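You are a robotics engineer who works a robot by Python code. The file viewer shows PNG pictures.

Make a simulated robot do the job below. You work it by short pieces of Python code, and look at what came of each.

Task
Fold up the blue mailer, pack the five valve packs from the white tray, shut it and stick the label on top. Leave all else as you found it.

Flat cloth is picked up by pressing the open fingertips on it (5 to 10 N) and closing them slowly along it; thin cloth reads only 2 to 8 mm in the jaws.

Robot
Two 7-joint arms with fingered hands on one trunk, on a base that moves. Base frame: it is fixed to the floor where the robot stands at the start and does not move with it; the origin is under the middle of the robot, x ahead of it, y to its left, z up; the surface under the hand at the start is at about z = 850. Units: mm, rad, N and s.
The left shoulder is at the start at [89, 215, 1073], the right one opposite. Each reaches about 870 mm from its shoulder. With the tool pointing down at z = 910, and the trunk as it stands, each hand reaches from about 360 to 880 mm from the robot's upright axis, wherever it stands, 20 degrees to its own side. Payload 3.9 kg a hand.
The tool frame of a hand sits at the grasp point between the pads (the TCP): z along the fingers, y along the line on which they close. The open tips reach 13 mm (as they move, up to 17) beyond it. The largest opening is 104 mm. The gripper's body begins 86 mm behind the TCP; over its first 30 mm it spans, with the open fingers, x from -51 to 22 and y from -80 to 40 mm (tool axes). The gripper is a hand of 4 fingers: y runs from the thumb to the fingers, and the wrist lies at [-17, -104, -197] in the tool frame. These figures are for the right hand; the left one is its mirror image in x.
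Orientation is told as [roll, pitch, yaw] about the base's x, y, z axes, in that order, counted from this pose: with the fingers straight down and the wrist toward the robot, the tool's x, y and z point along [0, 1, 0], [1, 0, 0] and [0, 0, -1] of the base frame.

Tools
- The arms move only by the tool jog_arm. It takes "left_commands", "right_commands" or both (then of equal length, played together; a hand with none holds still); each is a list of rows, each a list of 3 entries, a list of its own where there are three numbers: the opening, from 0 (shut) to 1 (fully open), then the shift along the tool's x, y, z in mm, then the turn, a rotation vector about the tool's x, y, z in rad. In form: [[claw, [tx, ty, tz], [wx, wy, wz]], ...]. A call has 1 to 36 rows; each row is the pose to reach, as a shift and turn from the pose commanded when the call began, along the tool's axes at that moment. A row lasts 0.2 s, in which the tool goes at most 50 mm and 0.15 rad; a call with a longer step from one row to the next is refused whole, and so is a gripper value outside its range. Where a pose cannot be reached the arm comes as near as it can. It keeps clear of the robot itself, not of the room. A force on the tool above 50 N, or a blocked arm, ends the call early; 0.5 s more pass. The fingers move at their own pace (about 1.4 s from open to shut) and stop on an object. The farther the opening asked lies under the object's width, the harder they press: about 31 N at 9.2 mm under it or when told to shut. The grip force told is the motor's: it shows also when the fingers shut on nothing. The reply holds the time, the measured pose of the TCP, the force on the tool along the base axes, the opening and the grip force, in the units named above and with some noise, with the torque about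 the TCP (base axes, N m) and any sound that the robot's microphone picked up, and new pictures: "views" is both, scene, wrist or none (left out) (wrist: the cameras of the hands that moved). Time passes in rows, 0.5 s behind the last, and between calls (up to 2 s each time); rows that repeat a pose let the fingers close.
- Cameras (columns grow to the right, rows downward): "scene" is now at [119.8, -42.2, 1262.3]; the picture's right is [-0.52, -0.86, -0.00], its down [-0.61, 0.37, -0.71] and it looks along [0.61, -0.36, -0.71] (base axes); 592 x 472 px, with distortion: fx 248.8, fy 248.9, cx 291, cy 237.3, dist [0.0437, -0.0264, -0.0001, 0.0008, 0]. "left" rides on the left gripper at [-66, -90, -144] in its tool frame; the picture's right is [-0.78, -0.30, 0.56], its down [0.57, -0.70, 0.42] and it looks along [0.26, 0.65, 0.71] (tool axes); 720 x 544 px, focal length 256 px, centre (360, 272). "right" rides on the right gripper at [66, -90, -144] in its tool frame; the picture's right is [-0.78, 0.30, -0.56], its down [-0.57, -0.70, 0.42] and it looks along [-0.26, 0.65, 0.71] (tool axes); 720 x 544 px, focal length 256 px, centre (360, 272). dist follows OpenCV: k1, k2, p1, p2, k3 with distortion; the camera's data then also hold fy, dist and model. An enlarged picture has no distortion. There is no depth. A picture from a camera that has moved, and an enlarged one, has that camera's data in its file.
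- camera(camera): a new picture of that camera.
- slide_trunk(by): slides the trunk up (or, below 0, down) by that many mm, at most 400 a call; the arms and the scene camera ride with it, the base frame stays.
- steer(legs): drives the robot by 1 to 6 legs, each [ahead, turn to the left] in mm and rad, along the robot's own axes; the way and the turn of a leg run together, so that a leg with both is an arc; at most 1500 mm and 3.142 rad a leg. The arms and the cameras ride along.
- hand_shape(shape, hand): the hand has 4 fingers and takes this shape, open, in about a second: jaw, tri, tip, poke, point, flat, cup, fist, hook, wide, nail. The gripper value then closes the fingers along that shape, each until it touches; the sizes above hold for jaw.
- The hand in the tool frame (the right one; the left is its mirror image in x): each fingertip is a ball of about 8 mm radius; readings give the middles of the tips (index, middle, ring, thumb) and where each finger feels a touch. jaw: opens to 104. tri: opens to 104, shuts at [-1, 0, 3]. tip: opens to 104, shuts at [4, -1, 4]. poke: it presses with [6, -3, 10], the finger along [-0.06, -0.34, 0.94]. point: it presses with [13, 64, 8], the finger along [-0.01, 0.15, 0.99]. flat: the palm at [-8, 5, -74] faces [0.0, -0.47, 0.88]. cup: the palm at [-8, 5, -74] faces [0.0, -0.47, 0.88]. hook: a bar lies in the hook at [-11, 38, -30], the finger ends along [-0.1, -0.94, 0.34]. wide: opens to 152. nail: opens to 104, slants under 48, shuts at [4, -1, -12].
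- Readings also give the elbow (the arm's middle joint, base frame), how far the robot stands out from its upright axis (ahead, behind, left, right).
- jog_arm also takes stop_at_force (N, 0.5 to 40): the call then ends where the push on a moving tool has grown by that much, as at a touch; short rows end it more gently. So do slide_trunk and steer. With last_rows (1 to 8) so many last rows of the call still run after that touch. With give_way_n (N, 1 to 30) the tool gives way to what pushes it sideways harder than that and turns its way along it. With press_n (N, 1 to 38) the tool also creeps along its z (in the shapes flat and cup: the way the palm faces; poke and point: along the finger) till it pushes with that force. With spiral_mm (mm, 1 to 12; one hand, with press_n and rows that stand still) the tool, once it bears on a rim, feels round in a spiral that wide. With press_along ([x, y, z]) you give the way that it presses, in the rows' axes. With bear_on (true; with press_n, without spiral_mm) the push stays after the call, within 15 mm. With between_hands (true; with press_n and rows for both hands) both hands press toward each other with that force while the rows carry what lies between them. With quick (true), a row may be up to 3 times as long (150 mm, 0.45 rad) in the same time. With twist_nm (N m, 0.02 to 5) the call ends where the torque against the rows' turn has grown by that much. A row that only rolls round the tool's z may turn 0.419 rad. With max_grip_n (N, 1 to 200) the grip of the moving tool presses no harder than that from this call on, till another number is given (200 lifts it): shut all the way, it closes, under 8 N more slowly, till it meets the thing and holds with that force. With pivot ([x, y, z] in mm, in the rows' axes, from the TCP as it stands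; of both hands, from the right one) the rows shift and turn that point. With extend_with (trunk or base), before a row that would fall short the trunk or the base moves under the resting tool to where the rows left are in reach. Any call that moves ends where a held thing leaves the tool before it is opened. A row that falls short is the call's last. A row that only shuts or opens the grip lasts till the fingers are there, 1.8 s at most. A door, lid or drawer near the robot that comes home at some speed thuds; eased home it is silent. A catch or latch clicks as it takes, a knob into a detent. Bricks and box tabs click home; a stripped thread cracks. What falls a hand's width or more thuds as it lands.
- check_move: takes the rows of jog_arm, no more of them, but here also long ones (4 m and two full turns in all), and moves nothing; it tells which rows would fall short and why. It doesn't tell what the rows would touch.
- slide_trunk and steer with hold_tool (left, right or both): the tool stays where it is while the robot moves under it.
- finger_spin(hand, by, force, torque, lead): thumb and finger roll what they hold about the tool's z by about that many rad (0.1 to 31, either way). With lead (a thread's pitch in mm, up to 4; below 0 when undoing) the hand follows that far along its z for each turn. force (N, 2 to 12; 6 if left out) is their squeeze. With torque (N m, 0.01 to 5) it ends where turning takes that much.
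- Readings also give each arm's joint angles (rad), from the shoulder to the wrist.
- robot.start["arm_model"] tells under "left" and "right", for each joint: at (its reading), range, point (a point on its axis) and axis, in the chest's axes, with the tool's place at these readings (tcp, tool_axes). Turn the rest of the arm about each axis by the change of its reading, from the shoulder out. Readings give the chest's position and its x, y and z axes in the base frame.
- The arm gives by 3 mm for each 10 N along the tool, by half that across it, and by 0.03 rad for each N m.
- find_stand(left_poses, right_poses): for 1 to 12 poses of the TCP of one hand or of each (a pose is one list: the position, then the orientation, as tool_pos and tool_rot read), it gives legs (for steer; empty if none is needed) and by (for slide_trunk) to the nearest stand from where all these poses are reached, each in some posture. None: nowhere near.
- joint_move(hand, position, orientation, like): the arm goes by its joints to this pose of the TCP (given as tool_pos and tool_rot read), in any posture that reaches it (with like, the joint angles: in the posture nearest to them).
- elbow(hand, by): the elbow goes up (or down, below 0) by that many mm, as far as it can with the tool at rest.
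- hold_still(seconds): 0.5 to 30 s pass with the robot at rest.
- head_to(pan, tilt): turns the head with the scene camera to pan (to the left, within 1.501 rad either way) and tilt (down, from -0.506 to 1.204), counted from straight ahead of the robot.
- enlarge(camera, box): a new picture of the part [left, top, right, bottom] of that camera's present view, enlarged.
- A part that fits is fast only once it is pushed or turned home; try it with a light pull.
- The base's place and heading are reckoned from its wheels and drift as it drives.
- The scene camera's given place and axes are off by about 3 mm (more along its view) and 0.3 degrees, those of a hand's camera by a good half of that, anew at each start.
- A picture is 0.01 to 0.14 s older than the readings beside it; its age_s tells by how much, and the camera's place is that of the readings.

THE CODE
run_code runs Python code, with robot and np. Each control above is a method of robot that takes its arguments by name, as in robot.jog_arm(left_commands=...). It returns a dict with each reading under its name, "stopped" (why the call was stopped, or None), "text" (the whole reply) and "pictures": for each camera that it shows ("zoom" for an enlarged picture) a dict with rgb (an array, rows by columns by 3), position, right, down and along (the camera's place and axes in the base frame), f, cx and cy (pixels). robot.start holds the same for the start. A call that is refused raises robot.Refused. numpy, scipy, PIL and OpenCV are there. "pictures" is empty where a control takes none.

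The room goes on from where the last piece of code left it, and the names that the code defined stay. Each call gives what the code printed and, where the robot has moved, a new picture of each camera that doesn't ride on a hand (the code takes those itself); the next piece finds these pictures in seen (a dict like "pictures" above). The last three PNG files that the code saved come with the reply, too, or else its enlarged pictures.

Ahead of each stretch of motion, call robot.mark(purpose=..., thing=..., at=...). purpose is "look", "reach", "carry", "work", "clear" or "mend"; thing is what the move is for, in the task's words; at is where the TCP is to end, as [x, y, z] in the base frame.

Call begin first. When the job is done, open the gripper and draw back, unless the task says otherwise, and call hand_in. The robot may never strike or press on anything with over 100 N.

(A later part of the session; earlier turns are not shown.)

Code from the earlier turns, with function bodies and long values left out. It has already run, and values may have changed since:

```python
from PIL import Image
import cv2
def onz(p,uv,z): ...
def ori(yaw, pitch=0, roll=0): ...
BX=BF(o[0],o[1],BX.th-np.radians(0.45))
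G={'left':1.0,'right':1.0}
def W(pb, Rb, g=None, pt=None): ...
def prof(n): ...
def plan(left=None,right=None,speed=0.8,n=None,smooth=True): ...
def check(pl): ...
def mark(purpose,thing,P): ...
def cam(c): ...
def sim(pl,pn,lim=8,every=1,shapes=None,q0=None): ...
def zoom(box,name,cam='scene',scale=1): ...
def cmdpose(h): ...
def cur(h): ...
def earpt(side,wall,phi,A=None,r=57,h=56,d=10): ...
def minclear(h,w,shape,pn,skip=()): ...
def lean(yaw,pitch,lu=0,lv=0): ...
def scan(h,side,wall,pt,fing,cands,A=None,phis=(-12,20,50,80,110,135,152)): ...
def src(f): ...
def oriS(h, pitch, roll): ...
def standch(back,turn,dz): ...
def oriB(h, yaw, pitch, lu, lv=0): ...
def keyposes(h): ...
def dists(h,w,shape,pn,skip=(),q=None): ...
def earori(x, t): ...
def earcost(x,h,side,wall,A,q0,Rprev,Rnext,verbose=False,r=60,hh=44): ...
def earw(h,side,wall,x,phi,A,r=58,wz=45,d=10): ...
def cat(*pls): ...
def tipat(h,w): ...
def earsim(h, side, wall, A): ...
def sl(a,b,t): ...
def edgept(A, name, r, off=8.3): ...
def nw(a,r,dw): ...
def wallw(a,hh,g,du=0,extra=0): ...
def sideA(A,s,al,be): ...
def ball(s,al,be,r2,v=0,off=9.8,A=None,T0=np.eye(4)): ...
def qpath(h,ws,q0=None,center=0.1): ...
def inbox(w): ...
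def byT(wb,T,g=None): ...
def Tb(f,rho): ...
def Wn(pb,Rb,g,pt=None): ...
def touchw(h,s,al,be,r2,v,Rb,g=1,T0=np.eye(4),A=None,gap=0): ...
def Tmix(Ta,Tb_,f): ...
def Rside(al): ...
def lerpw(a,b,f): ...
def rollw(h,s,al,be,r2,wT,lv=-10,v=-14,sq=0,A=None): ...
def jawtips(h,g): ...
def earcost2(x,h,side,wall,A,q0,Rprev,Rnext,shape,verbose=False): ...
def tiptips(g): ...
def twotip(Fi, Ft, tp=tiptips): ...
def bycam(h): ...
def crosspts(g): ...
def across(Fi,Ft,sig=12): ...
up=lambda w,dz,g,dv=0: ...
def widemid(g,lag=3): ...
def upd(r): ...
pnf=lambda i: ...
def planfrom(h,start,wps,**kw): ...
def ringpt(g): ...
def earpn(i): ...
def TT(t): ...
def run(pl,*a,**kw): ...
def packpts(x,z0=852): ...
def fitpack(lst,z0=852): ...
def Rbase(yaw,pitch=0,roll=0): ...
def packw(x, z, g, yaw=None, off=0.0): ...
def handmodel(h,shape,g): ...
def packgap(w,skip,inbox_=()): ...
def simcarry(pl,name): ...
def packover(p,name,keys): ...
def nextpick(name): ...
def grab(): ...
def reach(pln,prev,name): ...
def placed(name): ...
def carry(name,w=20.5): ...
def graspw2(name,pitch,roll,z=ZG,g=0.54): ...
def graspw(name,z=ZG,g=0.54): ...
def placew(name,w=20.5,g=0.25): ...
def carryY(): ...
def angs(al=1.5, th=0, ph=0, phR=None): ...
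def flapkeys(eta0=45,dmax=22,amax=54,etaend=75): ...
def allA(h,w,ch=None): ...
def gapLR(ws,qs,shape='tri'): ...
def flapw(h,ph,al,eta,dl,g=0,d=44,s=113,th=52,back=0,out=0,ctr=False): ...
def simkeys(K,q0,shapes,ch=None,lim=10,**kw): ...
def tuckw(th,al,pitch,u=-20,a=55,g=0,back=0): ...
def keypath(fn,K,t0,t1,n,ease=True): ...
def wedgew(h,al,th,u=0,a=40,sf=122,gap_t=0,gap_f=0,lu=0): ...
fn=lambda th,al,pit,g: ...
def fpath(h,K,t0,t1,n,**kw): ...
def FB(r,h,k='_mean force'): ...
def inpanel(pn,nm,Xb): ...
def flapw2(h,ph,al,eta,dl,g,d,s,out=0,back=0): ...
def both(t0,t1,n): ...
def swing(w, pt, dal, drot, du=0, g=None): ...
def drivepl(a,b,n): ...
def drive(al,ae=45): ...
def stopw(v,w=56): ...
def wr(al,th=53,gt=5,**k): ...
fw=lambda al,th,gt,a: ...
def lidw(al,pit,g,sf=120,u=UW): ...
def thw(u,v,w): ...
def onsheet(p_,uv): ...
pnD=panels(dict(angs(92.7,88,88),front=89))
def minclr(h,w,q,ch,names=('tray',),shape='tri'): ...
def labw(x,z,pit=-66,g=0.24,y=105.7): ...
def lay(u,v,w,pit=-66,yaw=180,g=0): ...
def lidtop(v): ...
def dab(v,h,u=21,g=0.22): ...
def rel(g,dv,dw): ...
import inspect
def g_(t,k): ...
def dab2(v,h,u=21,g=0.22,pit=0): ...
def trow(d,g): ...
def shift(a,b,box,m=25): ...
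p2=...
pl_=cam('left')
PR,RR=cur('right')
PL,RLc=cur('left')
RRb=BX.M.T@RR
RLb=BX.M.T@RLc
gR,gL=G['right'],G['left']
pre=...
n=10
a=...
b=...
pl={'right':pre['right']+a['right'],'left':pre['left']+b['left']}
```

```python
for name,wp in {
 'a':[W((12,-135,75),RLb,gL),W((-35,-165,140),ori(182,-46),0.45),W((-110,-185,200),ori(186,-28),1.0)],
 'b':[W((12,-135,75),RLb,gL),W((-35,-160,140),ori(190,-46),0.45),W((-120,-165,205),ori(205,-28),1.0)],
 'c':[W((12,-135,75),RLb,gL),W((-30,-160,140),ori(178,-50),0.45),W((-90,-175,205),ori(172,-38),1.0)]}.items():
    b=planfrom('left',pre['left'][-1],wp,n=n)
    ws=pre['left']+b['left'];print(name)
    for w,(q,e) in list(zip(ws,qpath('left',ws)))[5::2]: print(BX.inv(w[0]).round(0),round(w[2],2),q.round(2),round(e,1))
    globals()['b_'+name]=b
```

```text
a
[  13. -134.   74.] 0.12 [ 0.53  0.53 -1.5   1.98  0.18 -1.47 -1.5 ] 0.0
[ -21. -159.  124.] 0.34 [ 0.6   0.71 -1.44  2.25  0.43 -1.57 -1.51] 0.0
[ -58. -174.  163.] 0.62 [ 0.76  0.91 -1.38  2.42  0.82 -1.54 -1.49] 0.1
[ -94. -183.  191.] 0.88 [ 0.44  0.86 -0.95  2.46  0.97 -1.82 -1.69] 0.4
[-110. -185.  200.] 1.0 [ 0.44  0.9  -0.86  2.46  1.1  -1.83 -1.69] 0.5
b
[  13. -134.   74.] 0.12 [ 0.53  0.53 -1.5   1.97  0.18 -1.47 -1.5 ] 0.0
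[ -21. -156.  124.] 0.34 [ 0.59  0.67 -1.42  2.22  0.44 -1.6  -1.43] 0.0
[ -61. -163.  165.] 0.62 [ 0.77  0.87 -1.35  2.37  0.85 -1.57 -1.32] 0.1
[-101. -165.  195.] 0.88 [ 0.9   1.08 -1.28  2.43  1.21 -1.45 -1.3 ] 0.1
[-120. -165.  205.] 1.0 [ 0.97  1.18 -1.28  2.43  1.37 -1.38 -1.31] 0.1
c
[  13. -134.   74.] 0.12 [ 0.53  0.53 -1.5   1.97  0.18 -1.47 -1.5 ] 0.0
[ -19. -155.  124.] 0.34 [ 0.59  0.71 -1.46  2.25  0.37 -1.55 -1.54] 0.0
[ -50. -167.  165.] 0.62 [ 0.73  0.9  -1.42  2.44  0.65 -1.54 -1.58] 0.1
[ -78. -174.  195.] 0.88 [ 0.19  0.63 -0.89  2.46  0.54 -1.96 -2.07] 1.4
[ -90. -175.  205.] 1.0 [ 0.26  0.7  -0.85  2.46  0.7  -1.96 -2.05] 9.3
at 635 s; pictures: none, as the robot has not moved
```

```python
wp=[W((12,-133,76),RLb,gL),W((-55,-142,148),ori(192,-44),0.45),W((-190,-110,195),ori(208,-24),1.0)]
b=planfrom('left',pre['left'][-1],wp,n=n)
pre['right']=[(PR+BX.M@np.array(d,float),RR,gR) for d in[(0,-4,-0.2),(0,-7.5,-0.3),(0,-7,5),(1,-6,15)]]
a=planfrom('right',pre['right'][-1],[W((35,-48,135),ori(82,-2),0.45),W((95,-30,190),ori(72,-6),0.8),W((175,-10,220),ori(60,-8),1.0)],n=n)
pl={'right':pre['right']+a['right'],'left':pre['left']+b['left']}
for h in pl:
    for w,(q,e) in list(zip(pl[h],qpath(h,pl[h])))[3:]: print(h[0],BX.inv(w[0]).round(0),round(w[2],2),q.round(2),round(e,1))
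sim(pl,pnD,lim=25);check(pl)
```

```text
r [ 23. -55.  97.] 0.28 [ 1.3   0.79 -1.97  1.51 -0.69  0.29  1.9 ] 0.0
r [ 25. -53. 106.] 0.32 [ 1.32  0.81 -1.95  1.53 -0.75  0.31  1.97] 0.0
r [ 30. -50. 124.] 0.39 [ 1.36  0.84 -1.96  1.56 -0.8   0.33  2.06] 0.0
r [ 41. -45. 146.] 0.51 [ 1.43  0.89 -1.97  1.6  -0.85  0.36  2.16] 0.0
r [ 58. -40. 164.] 0.62 [ 1.48  0.95 -1.98  1.64 -0.9   0.38  2.26] 0.0
r [ 80. -34. 181.] 0.74 [ 1.52  1.01 -1.99  1.68 -0.95  0.41  2.35] 0.0
r [104. -28. 195.] 0.83 [ 1.54  1.09 -1.99  1.7  -1.    0.44  2.43] 0.0
r [129. -21. 206.] 0.91 [ 1.54  1.16 -1.96  1.72 -1.04  0.48  2.49] 0.0
r [152. -15. 214.] 0.96 [ 1.52  1.22 -1.93  1.73 -1.08  0.51  2.53] 0.0
r [167. -12. 218.] 0.99 [ 1.49  1.27 -1.89  1.73 -1.11  0.54  2.56] 0.0
r [175. -10. 220.] 1.0 [ 1.46  1.29 -1.86  1.73 -1.13  0.55  2.58] 0.0
l [  27. -111.   52.] 0.12 [ 0.54  0.45 -1.48  1.83  0.19 -1.41 -1.54] 0.0
l [  23. -120.   60.] 0.12 [ 0.54  0.48 -1.49  1.88  0.19 -1.43 -1.52] 0.0
l [  11. -133.   78.] 0.12 [ 0.53  0.54 -1.49  1.99  0.18 -1.48 -1.5 ] 0.0
l [ -13. -139.  108.] 0.21 [ 0.56  0.63 -1.44  2.13  0.32 -1.55 -1.49] 0.0
l [ -34. -141.  132.] 0.34 [ 0.63  0.72 -1.38  2.23  0.53 -1.59 -1.44] 0.0
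l [ -61. -142.  151.] 0.47 [ 0.72  0.83 -1.33  2.3   0.76 -1.57 -1.39] 0.0
l [ -93. -139.  168.] 0.62 [ 0.79  0.97 -1.28  2.34  0.99 -1.51 -1.39] 0.0
l [-128. -131.  182.] 0.76 [ 0.85  1.11 -1.23  2.33  1.21 -1.44 -1.44] 0.0
l [-159. -121.  191.] 0.88 [ 0.89  1.2  -1.2   2.29  1.39 -1.39 -1.51] 0.0
l [-180. -114.  194.] 0.96 [ 0.92  1.25 -1.2   2.24  1.5  -1.37 -1.57] 0.0
l [-190. -110.  195.] 1.0 [ 0.95  1.28 -1.22  2.21  1.55 -1.36 -1.6 ] 0.0
0 r lid/middle0:-3 lid/index0:-2 lid/thumb0:-2 tuck/index0:6 front/index0:7 tuck/thumb0:12 lid/middle1:13  
0 l front/thumb0:-4 tuck/thumb0:-1 lid/thumb0:4 front/thumb1:8 front/middle0:10 front/index0:11 tuck/middle0:13  
1 r lid/middle0:-3 lid/index0:-2 lid/thumb0:-2 tuck/index0:3 front/index0:3 tuck/thumb0:9 front/thumb0:10  
1 l front/thumb0:-3 tuck/thumb0:0 lid/thumb0:5 front/thumb1:9 front/middle0:11 front/index0:12 tuck/middle0:14  
2 r lid/middle0:2 lid/index0:3 lid/thumb0:4 front/index0:5 tuck/index0:8 front/thumb0:12 tuck/thumb0:13  
2 l front/thumb0:4 tuck/thumb0:7 lid/thumb0:11 front/thumb1:16 front/middle0:18 front/index0:19 tuck/thumb1:21  
3 r lid/middle0:12 front/index0:12 lid/index0:13 lid/thumb0:14 tuck/index0:17 front/thumb0:18 tuck/thumb0:21  
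3 l front/thumb0:13 tuck/thumb0:16 lid/thumb0:18  
4 r lid/middle0:21 front/index0:21 lid/index0:22 lid/thumb0:23  
4 l front/thumb0:23  
13 r   [ 1.46  1.29 -1.86  1.73 -1.13  0.55  2.58]
13 l   [ 0.95  1.28 -1.22  2.21  1.55 -1.36 -1.6 ]
rows [14, 14]
every row is in reach
left fingertips at the last pose, as now bent (base frame): [[490.0, -18.0, 1036.0], [489.0, -37.0, 1036.0], [484.0, -55.0, 1098.0], [516.0, -27.0, 1049.0]]
right fingertips at the last pose, as now bent (base frame): [[413.0, -373.0, 1063.0], [423.0, -390.0, 1063.0], [414.0, -417.0, 1125.0], [377.0, -402.0, 1071.0]]
at 635 s; pictures: scene
```

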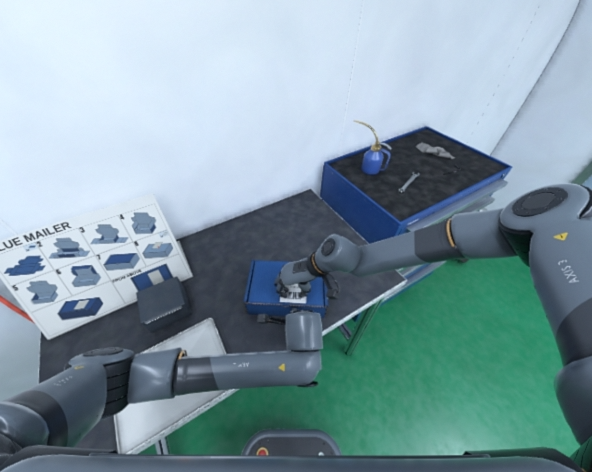

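```python
def rp(u,v,w,g): return (BX.p((u,v,w)),RR,g)
ws=[rp(22.5,-53,82.3,0.28),rp(23.5,-56,83.3,0.16),rp(25,-54,84.6,0.04)]
for x in prof(9)[0]: ws.append(rp(25+2*x,-54+92*x,84.8+2.6*x,0.04))
lw=[(PL+BX.M@np.array(d,float),RLc,gL) for d in[(0,0,0),(0,-3,0),(0,-9,0),(0,-14,1),(-1,-17,3)]]
lw+= [lw[-1]]*(len(ws)-len(lw))
pl={'right':ws,'left':lw}
mark('work','label on the lid',ws[-1][0]+np.array([0,0,3.]))
r=run(pl)
z=zoom([235,235,345,335],'z2.png',scale=2)
pr0=cam('right');Image.fromarray(cv2.resize(pr0['rgb'],None,fx=2,fy=2,interpolation=cv2.INTER_CUBIC)).save('r.png')
```

```text
t 638.2 stopped: None
  > left joints allow a turn about the tool's z of: [2.094, -2.269]
  > right joints allow a turn about the tool's z of: [3.316, -0.698]
  right box [27.2 38.1 90.2] F [ 0.3 -2.6  6.7] open 3.5 grip 0.1 q [ 1.31  0.62 -2.01  1.14 -0.3   0.48  1.58]
     right_touch [None, [-8.6, 6.7, 13.0], None, [4.3, -14.4, 13.3]]
  left box [  26.2 -110.3   51.1] F [-1.3  0.5 -0.6] open 11.6 grip 0.0 q [ 0.46  0.43 -1.41  1.82  0.14 -1.43 -1.61]
at 638 s; pictures: scene, z2.png, r.png
```

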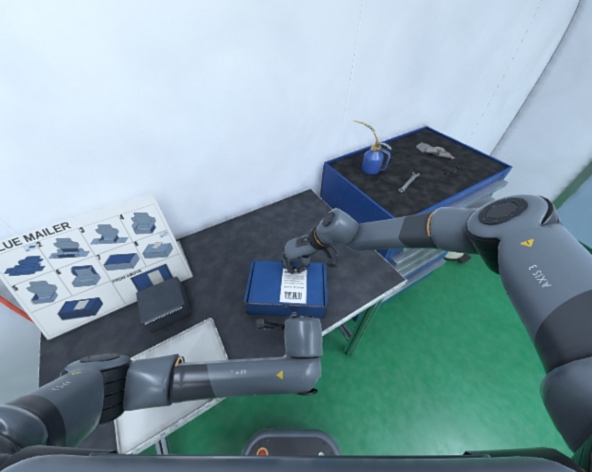

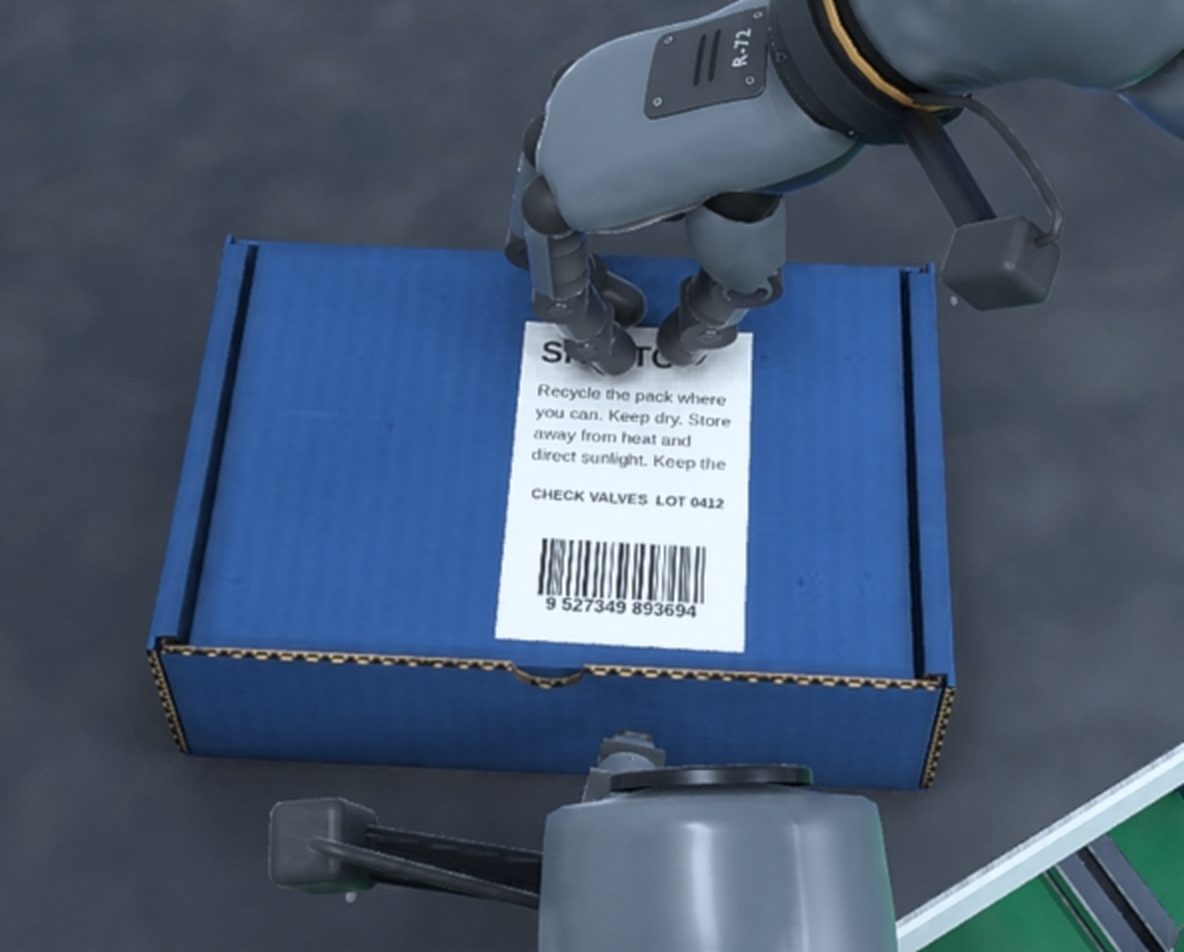

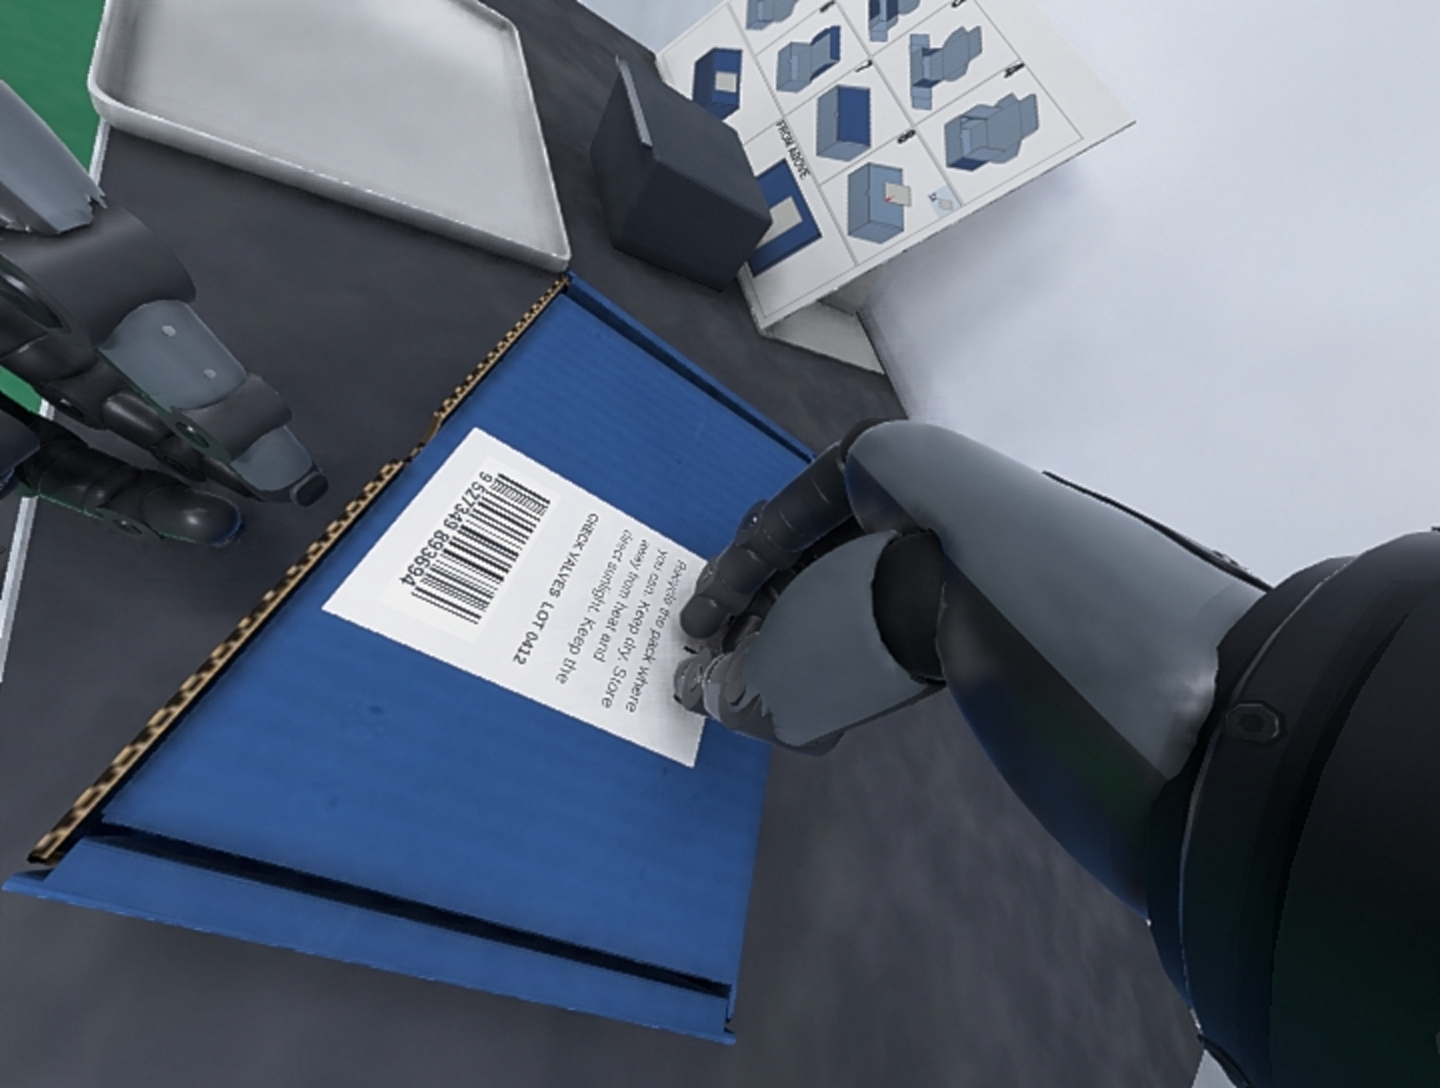

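```python
pl=plan(left=[W((12,-133,76),RLb,0.12),W((-55,-142,148),ori(192,-44),0.45),W((-190,-110,195),ori(208,-24),1.0)],
        right=[W((28,38,112),RRb,0.12),W((50,28,155),ori(80,-3),0.5),W((110,8,198),ori(70,-6),0.85),W((180,-15,220),ori(60,-8),1.0)],n=11)
for h in pl:
    for w,(q,e) in list(zip(pl[h],qpath(h,pl[h]))): print(h[0],BX.inv(w[0]).round(0),round(w[2],2),q.round(2),round(e,1))
sim(pl,pnD,lim=25);check(pl)
```

```text
l [  23. -119.   59.] 0.12 [ 0.47  0.46 -1.43  1.87  0.14 -1.44 -1.59] 0.0
l [  13. -132.   74.] 0.12 [ 0.46  0.51 -1.44  1.96  0.14 -1.48 -1.56] 0.0
l [  -7. -138.  102.] 0.18 [ 0.49  0.59 -1.41  2.1   0.24 -1.55 -1.55] 0.0
l [ -27. -141.  125.] 0.29 [ 0.55  0.66 -1.36  2.2   0.42 -1.61 -1.5 ] 0.0
l [ -47. -142.  143.] 0.41 [ 0.63  0.76 -1.32  2.27  0.63 -1.61 -1.44] 0.0
l [ -74. -141.  159.] 0.53 [ 0.72  0.88 -1.29  2.32  0.84 -1.56 -1.4 ] 0.0
l [-104. -137.  173.] 0.66 [ 0.8   1.01 -1.25  2.35  1.05 -1.49 -1.41] 0.0
l [-135. -129.  185.] 0.79 [ 0.85  1.13 -1.21  2.33  1.25 -1.43 -1.45] 0.0
l [-162. -120.  191.] 0.9 [ 0.89  1.21 -1.2   2.28  1.41 -1.39 -1.52] 0.0
l [-181. -113.  194.] 0.97 [ 0.93  1.26 -1.2   2.24  1.5  -1.37 -1.57] 0.0
l [-190. -110.  195.] 1.0 [ 0.95  1.28 -1.22  2.21  1.55 -1.35 -1.6 ] 0.0
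r [27. 38. 98.] 0.07 [ 1.28  0.65 -1.93  1.14 -0.44  0.51  1.66] 0.0
r [ 29.  38. 118.] 0.15 [ 1.29  0.69 -1.87  1.17 -0.56  0.54  1.75] 0.0
r [ 34.  35. 134.] 0.28 [ 1.3   0.74 -1.83  1.23 -0.66  0.55  1.86] 0.0
r [ 43.  31. 146.] 0.42 [ 1.32  0.78 -1.81  1.28 -0.75  0.56  1.98] 0.0
r [ 55.  26. 161.] 0.55 [ 1.35  0.84 -1.8   1.35 -0.83  0.56  2.09] 0.0
r [ 74.  20. 177.] 0.68 [ 1.38  0.93 -1.81  1.44 -0.91  0.55  2.2 ] 0.0
r [ 99.  12. 193.] 0.81 [ 1.42  1.03 -1.83  1.54 -0.98  0.54  2.33] 0.0
r [128.   2. 206.] 0.9 [ 1.45  1.13 -1.85  1.63 -1.04  0.54  2.44] 0.0
r [154.  -6. 214.] 0.96 [ 1.46  1.22 -1.85  1.69 -1.1   0.55  2.52] 0.0
r [171. -12. 218.] 0.99 [ 1.45  1.28 -1.84  1.73 -1.14  0.56  2.56] 0.0
r [180. -15. 220.] 1.0 [ 1.43  1.32 -1.81  1.75 -1.16  0.57  2.59] 0.0
0 l front/thumb0:21 tuck/thumb0:24  
0 r lid/middle0:9 lid/index0:10 lid/thumb0:11 back/middle0:21  
10 l   [ 0.95  1.28 -1.22  2.21  1.55 -1.35 -1.6 ]
10 r   [ 1.43  1.32 -1.81  1.75 -1.16  0.57  2.59]
rows [11, 11]
every row is in reach
left fingertips at the last pose, as now bent (base frame): [[490.0, -18.0, 1036.0], [489.0, -37.0, 1036.0], [484.0, -55.0, 1098.0], [517.0, -27.0, 1049.0]]
right fingertips at the last pose, as now bent (base frame): [[396.0, -381.0, 1065.0], [405.0, -398.0, 1065.0], [407.0, -418.0, 1125.0], [382.0, -398.0, 1069.0]]
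at 638 s; pictures: scene
```

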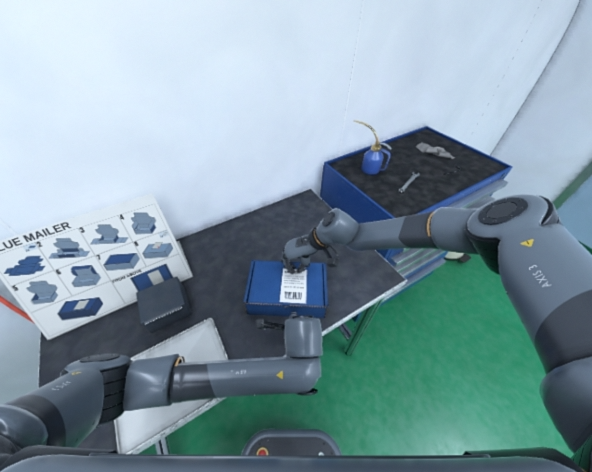

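```python
mark('clear','blue mailer',pl['right'][-1][0])
r=run(pl)
z=zoom([235,235,345,335],'z2.png',scale=2)
for c in('left','right'):
    p=cam(c);globals()['pf_'+c]=p;Image.fromarray(cv2.resize(p['rgb'],None,fx=2,fy=2,interpolation=cv2.INTER_CUBIC)).save(c[0]+'.png')
```

```text
t 641.5 stopped: None
  > left joints allow a turn about the tool's z of: [2.618, -2.618]
  > right joints allow a turn about the tool's z of: [0.175, -5.76]
  left box [-189.9 -110.5  195.9] F [ 0.1 -0.5 -0.1] open 96.2 grip 0.0 q [ 0.48  1.02 -0.69  2.2   1.32 -1.72 -1.64]
  right box [180.  -15.7 219.7] F [-0.6  0.2  0. ] open 92.9 grip 0.0 q [ 1.85  1.2  -2.4   1.81 -0.64  0.32  2.25]
at 644 s; pictures: scene, z2.png, l.png, r.png
```

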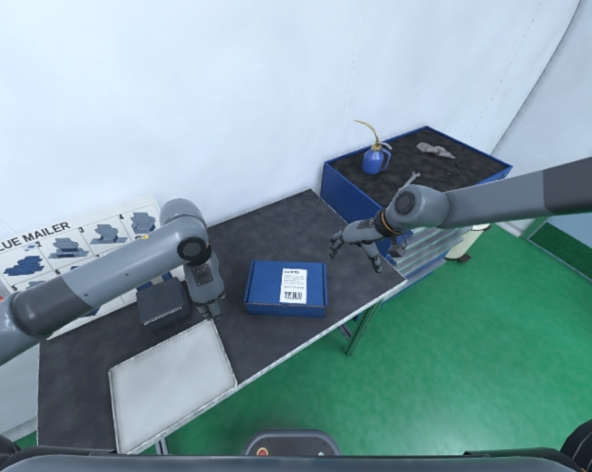

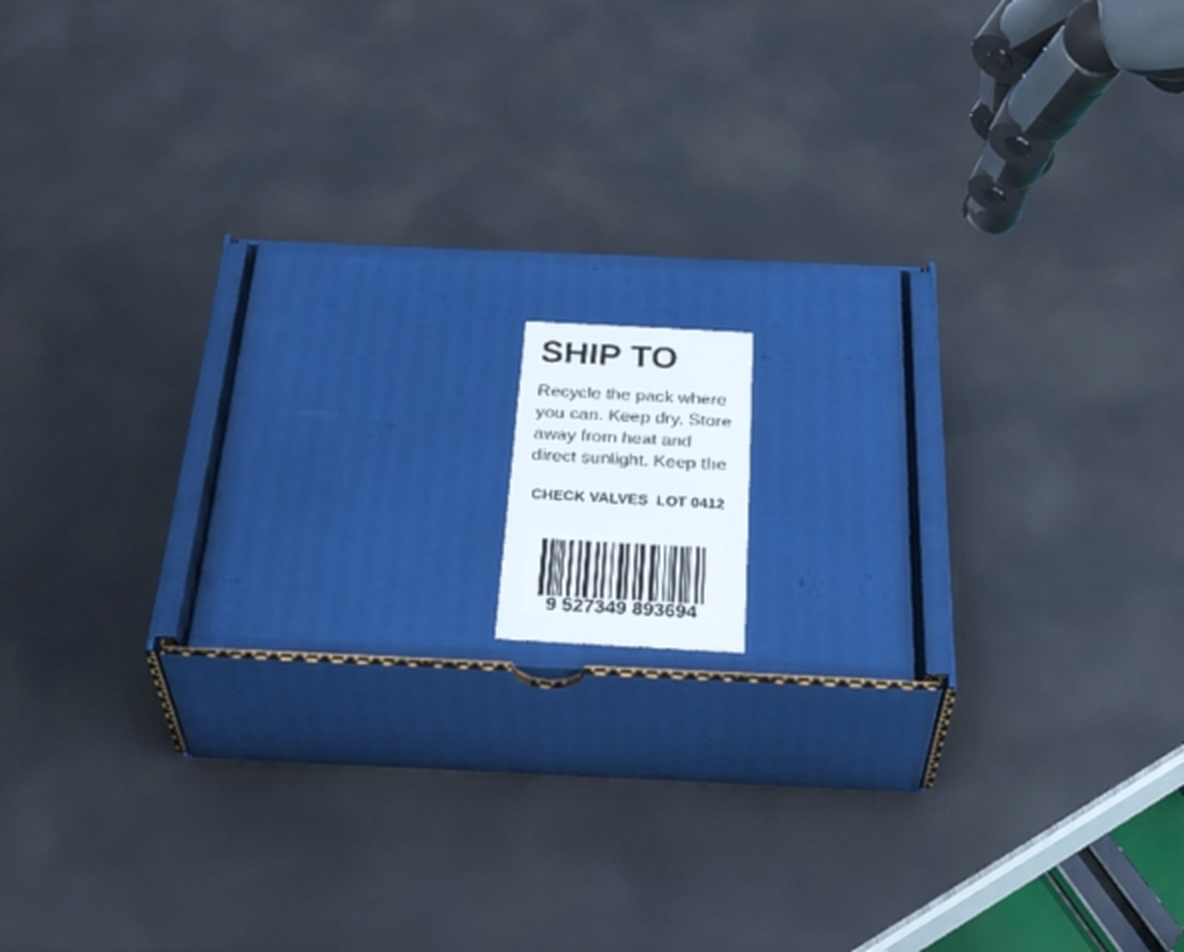

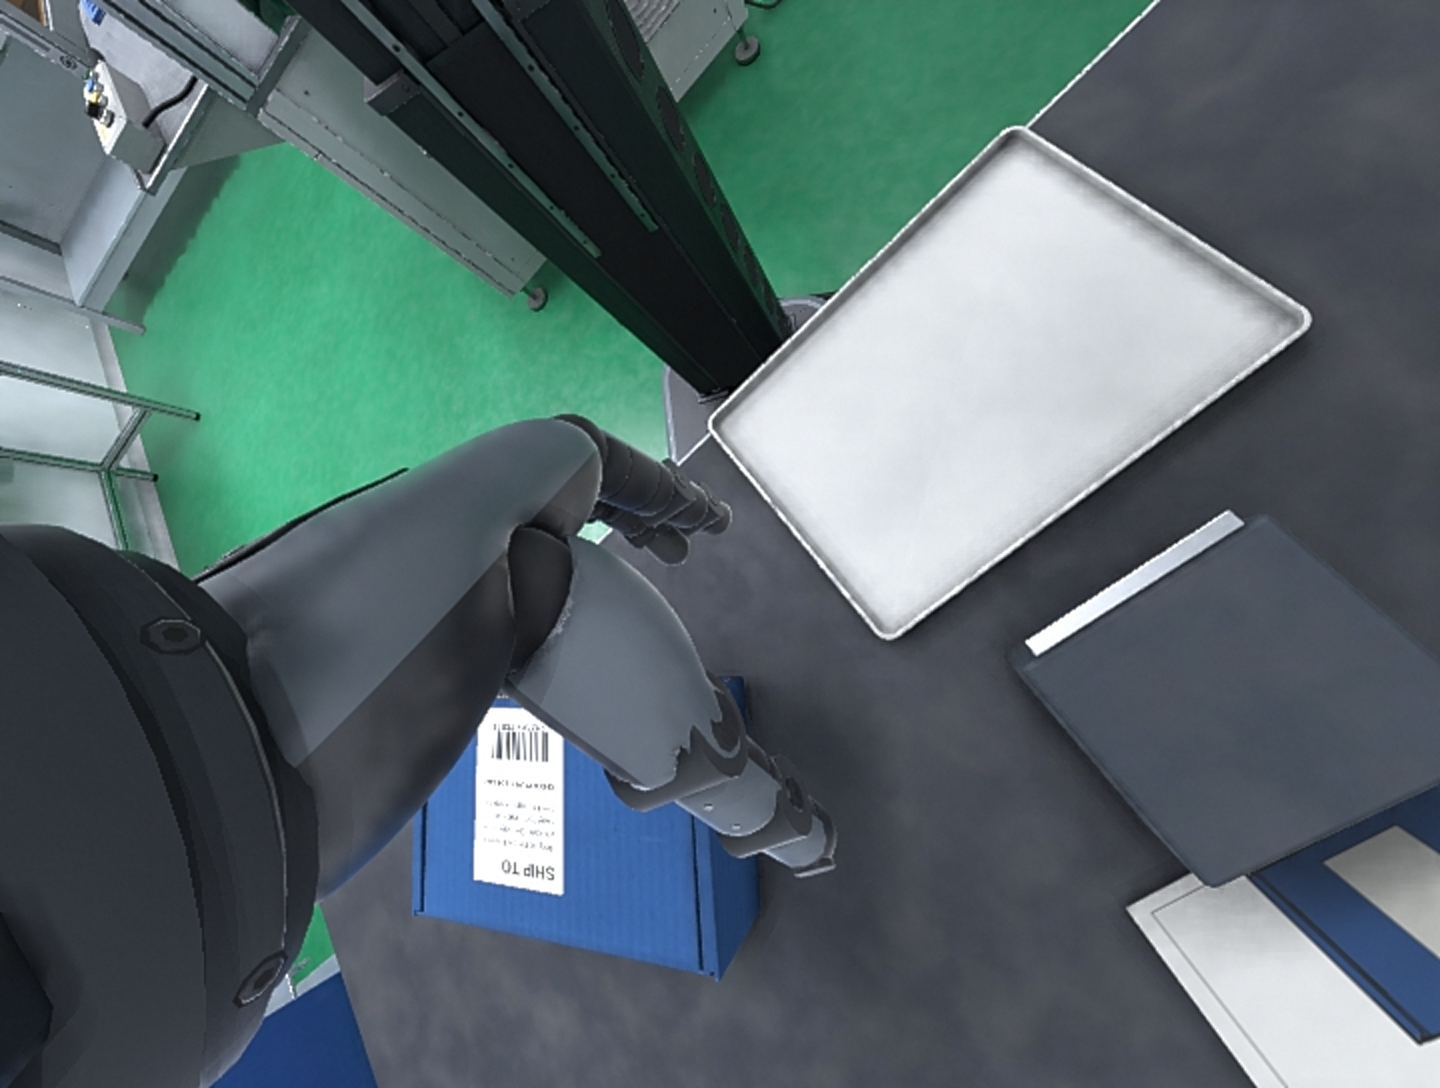

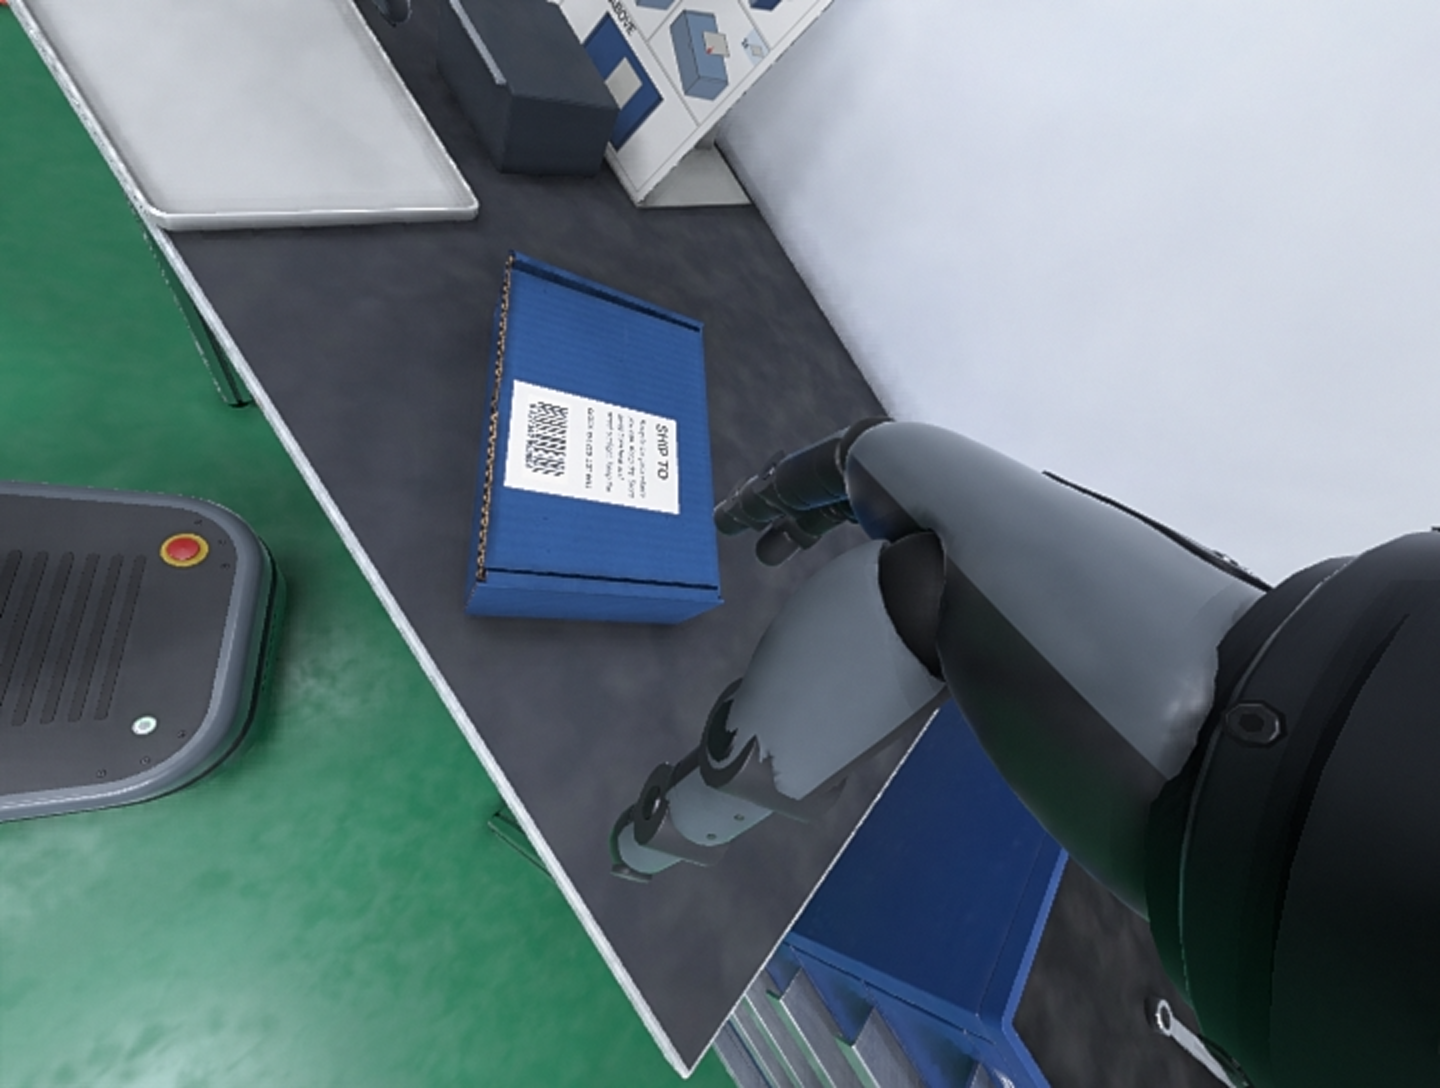

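```python
p0=robot.start['pictures']['scene'];p1=cam('scene')
Image.fromarray(np.hstack([cv2.resize(p0['rgb'],None,fx=1.5,fy=1.5,interpolation=cv2.INTER_CUBIC),cv2.resize(p1['rgb'],None,fx=1.5,fy=1.5,interpolation=cv2.INTER_CUBIC)])).save('s.png')
z=zoom([205,110,385,325],'z3.png',cam='right',scale=2)
pL=cam('left')
for nm,uv,zz in [('tray',(355,213),868),('tray',(508,63),868),('tray',(655,159),868),('tray',(445,319),868),('disp',(504,329),925),('disp',(636,258),925),('disp',(607,443),925)]:
    print(nm,np.round(onz(pL,np.array(uv,float),zz)))
```

```text
tray [332.  -8. 868.]
tray [319. 264. 868.]
tray [519. 272. 868.]
tray [532.   3. 868.]
disp [570.  48. 925.]
disp [578. 168. 925.]
disp [683.  52. 925.]
at 648 s; pictures: s.png, z3.png
```

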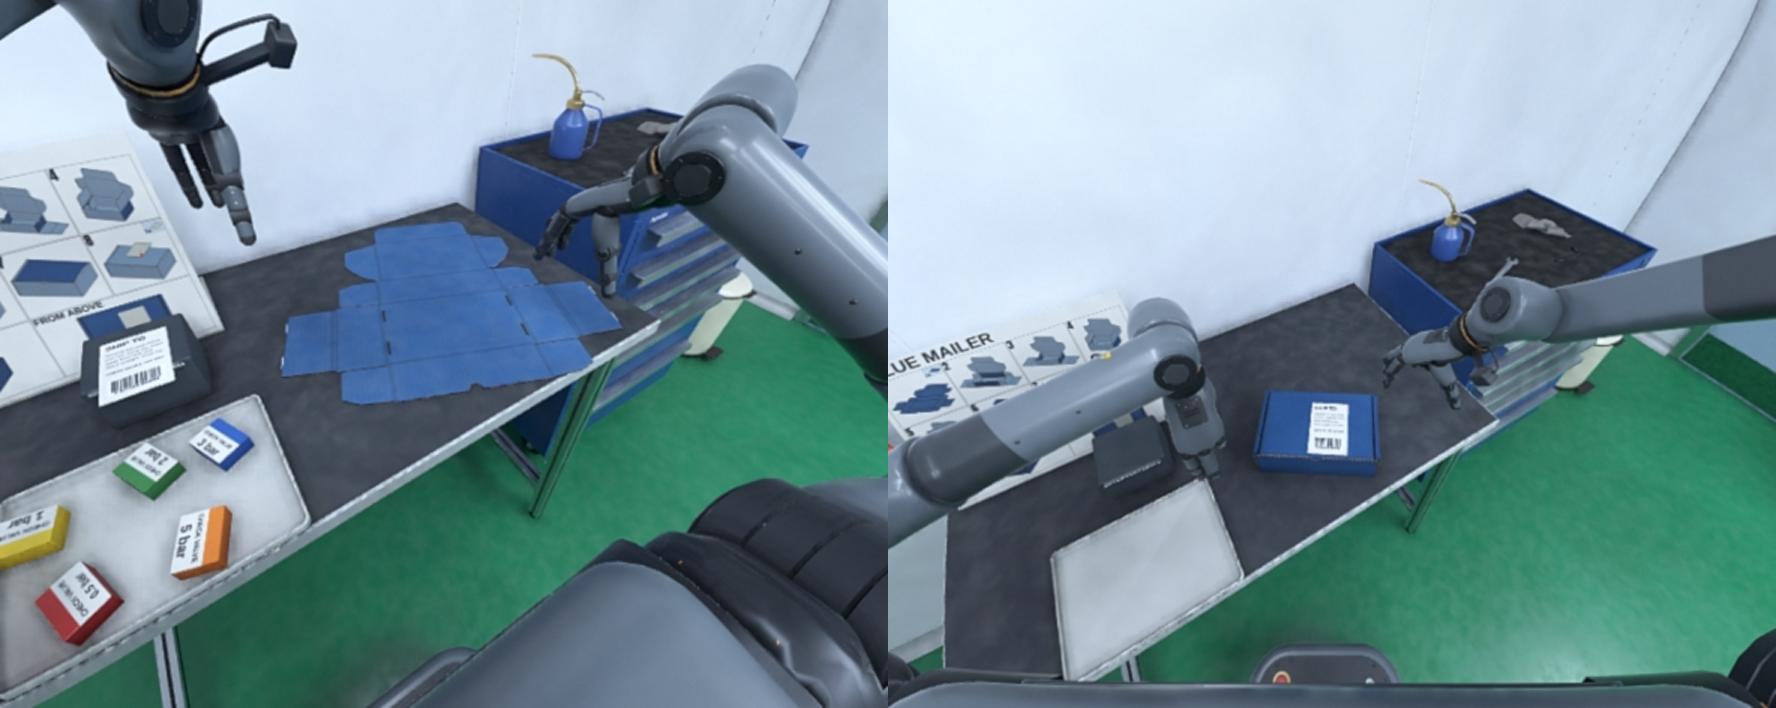

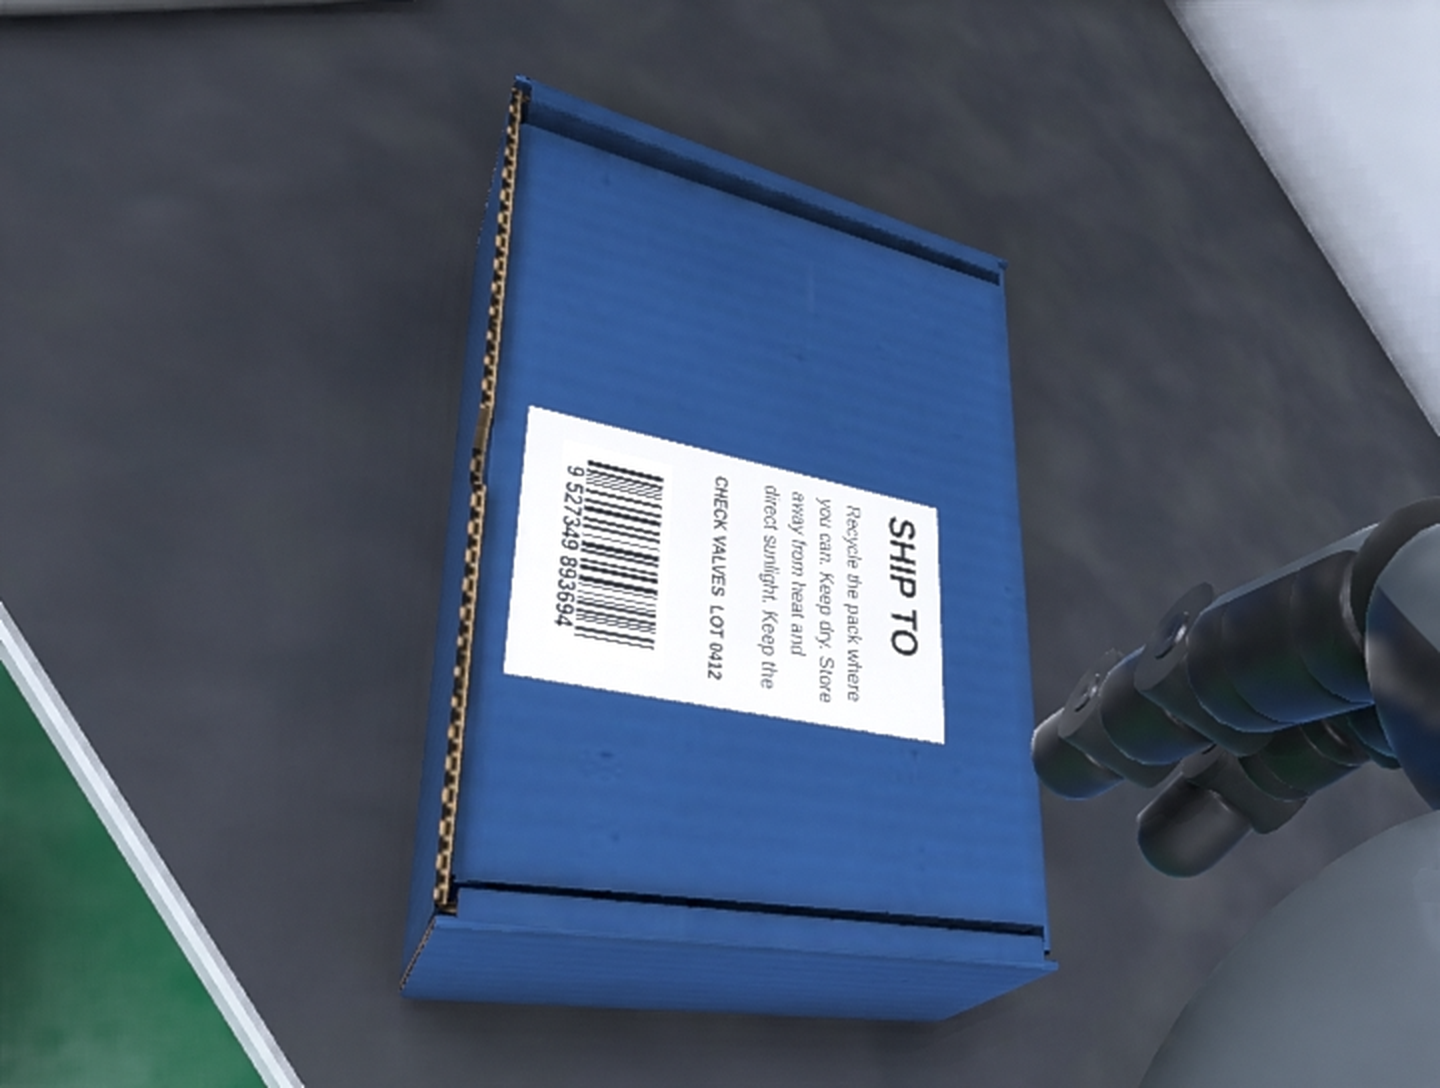

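Request:
hand_in()

```text
Handed in.
```

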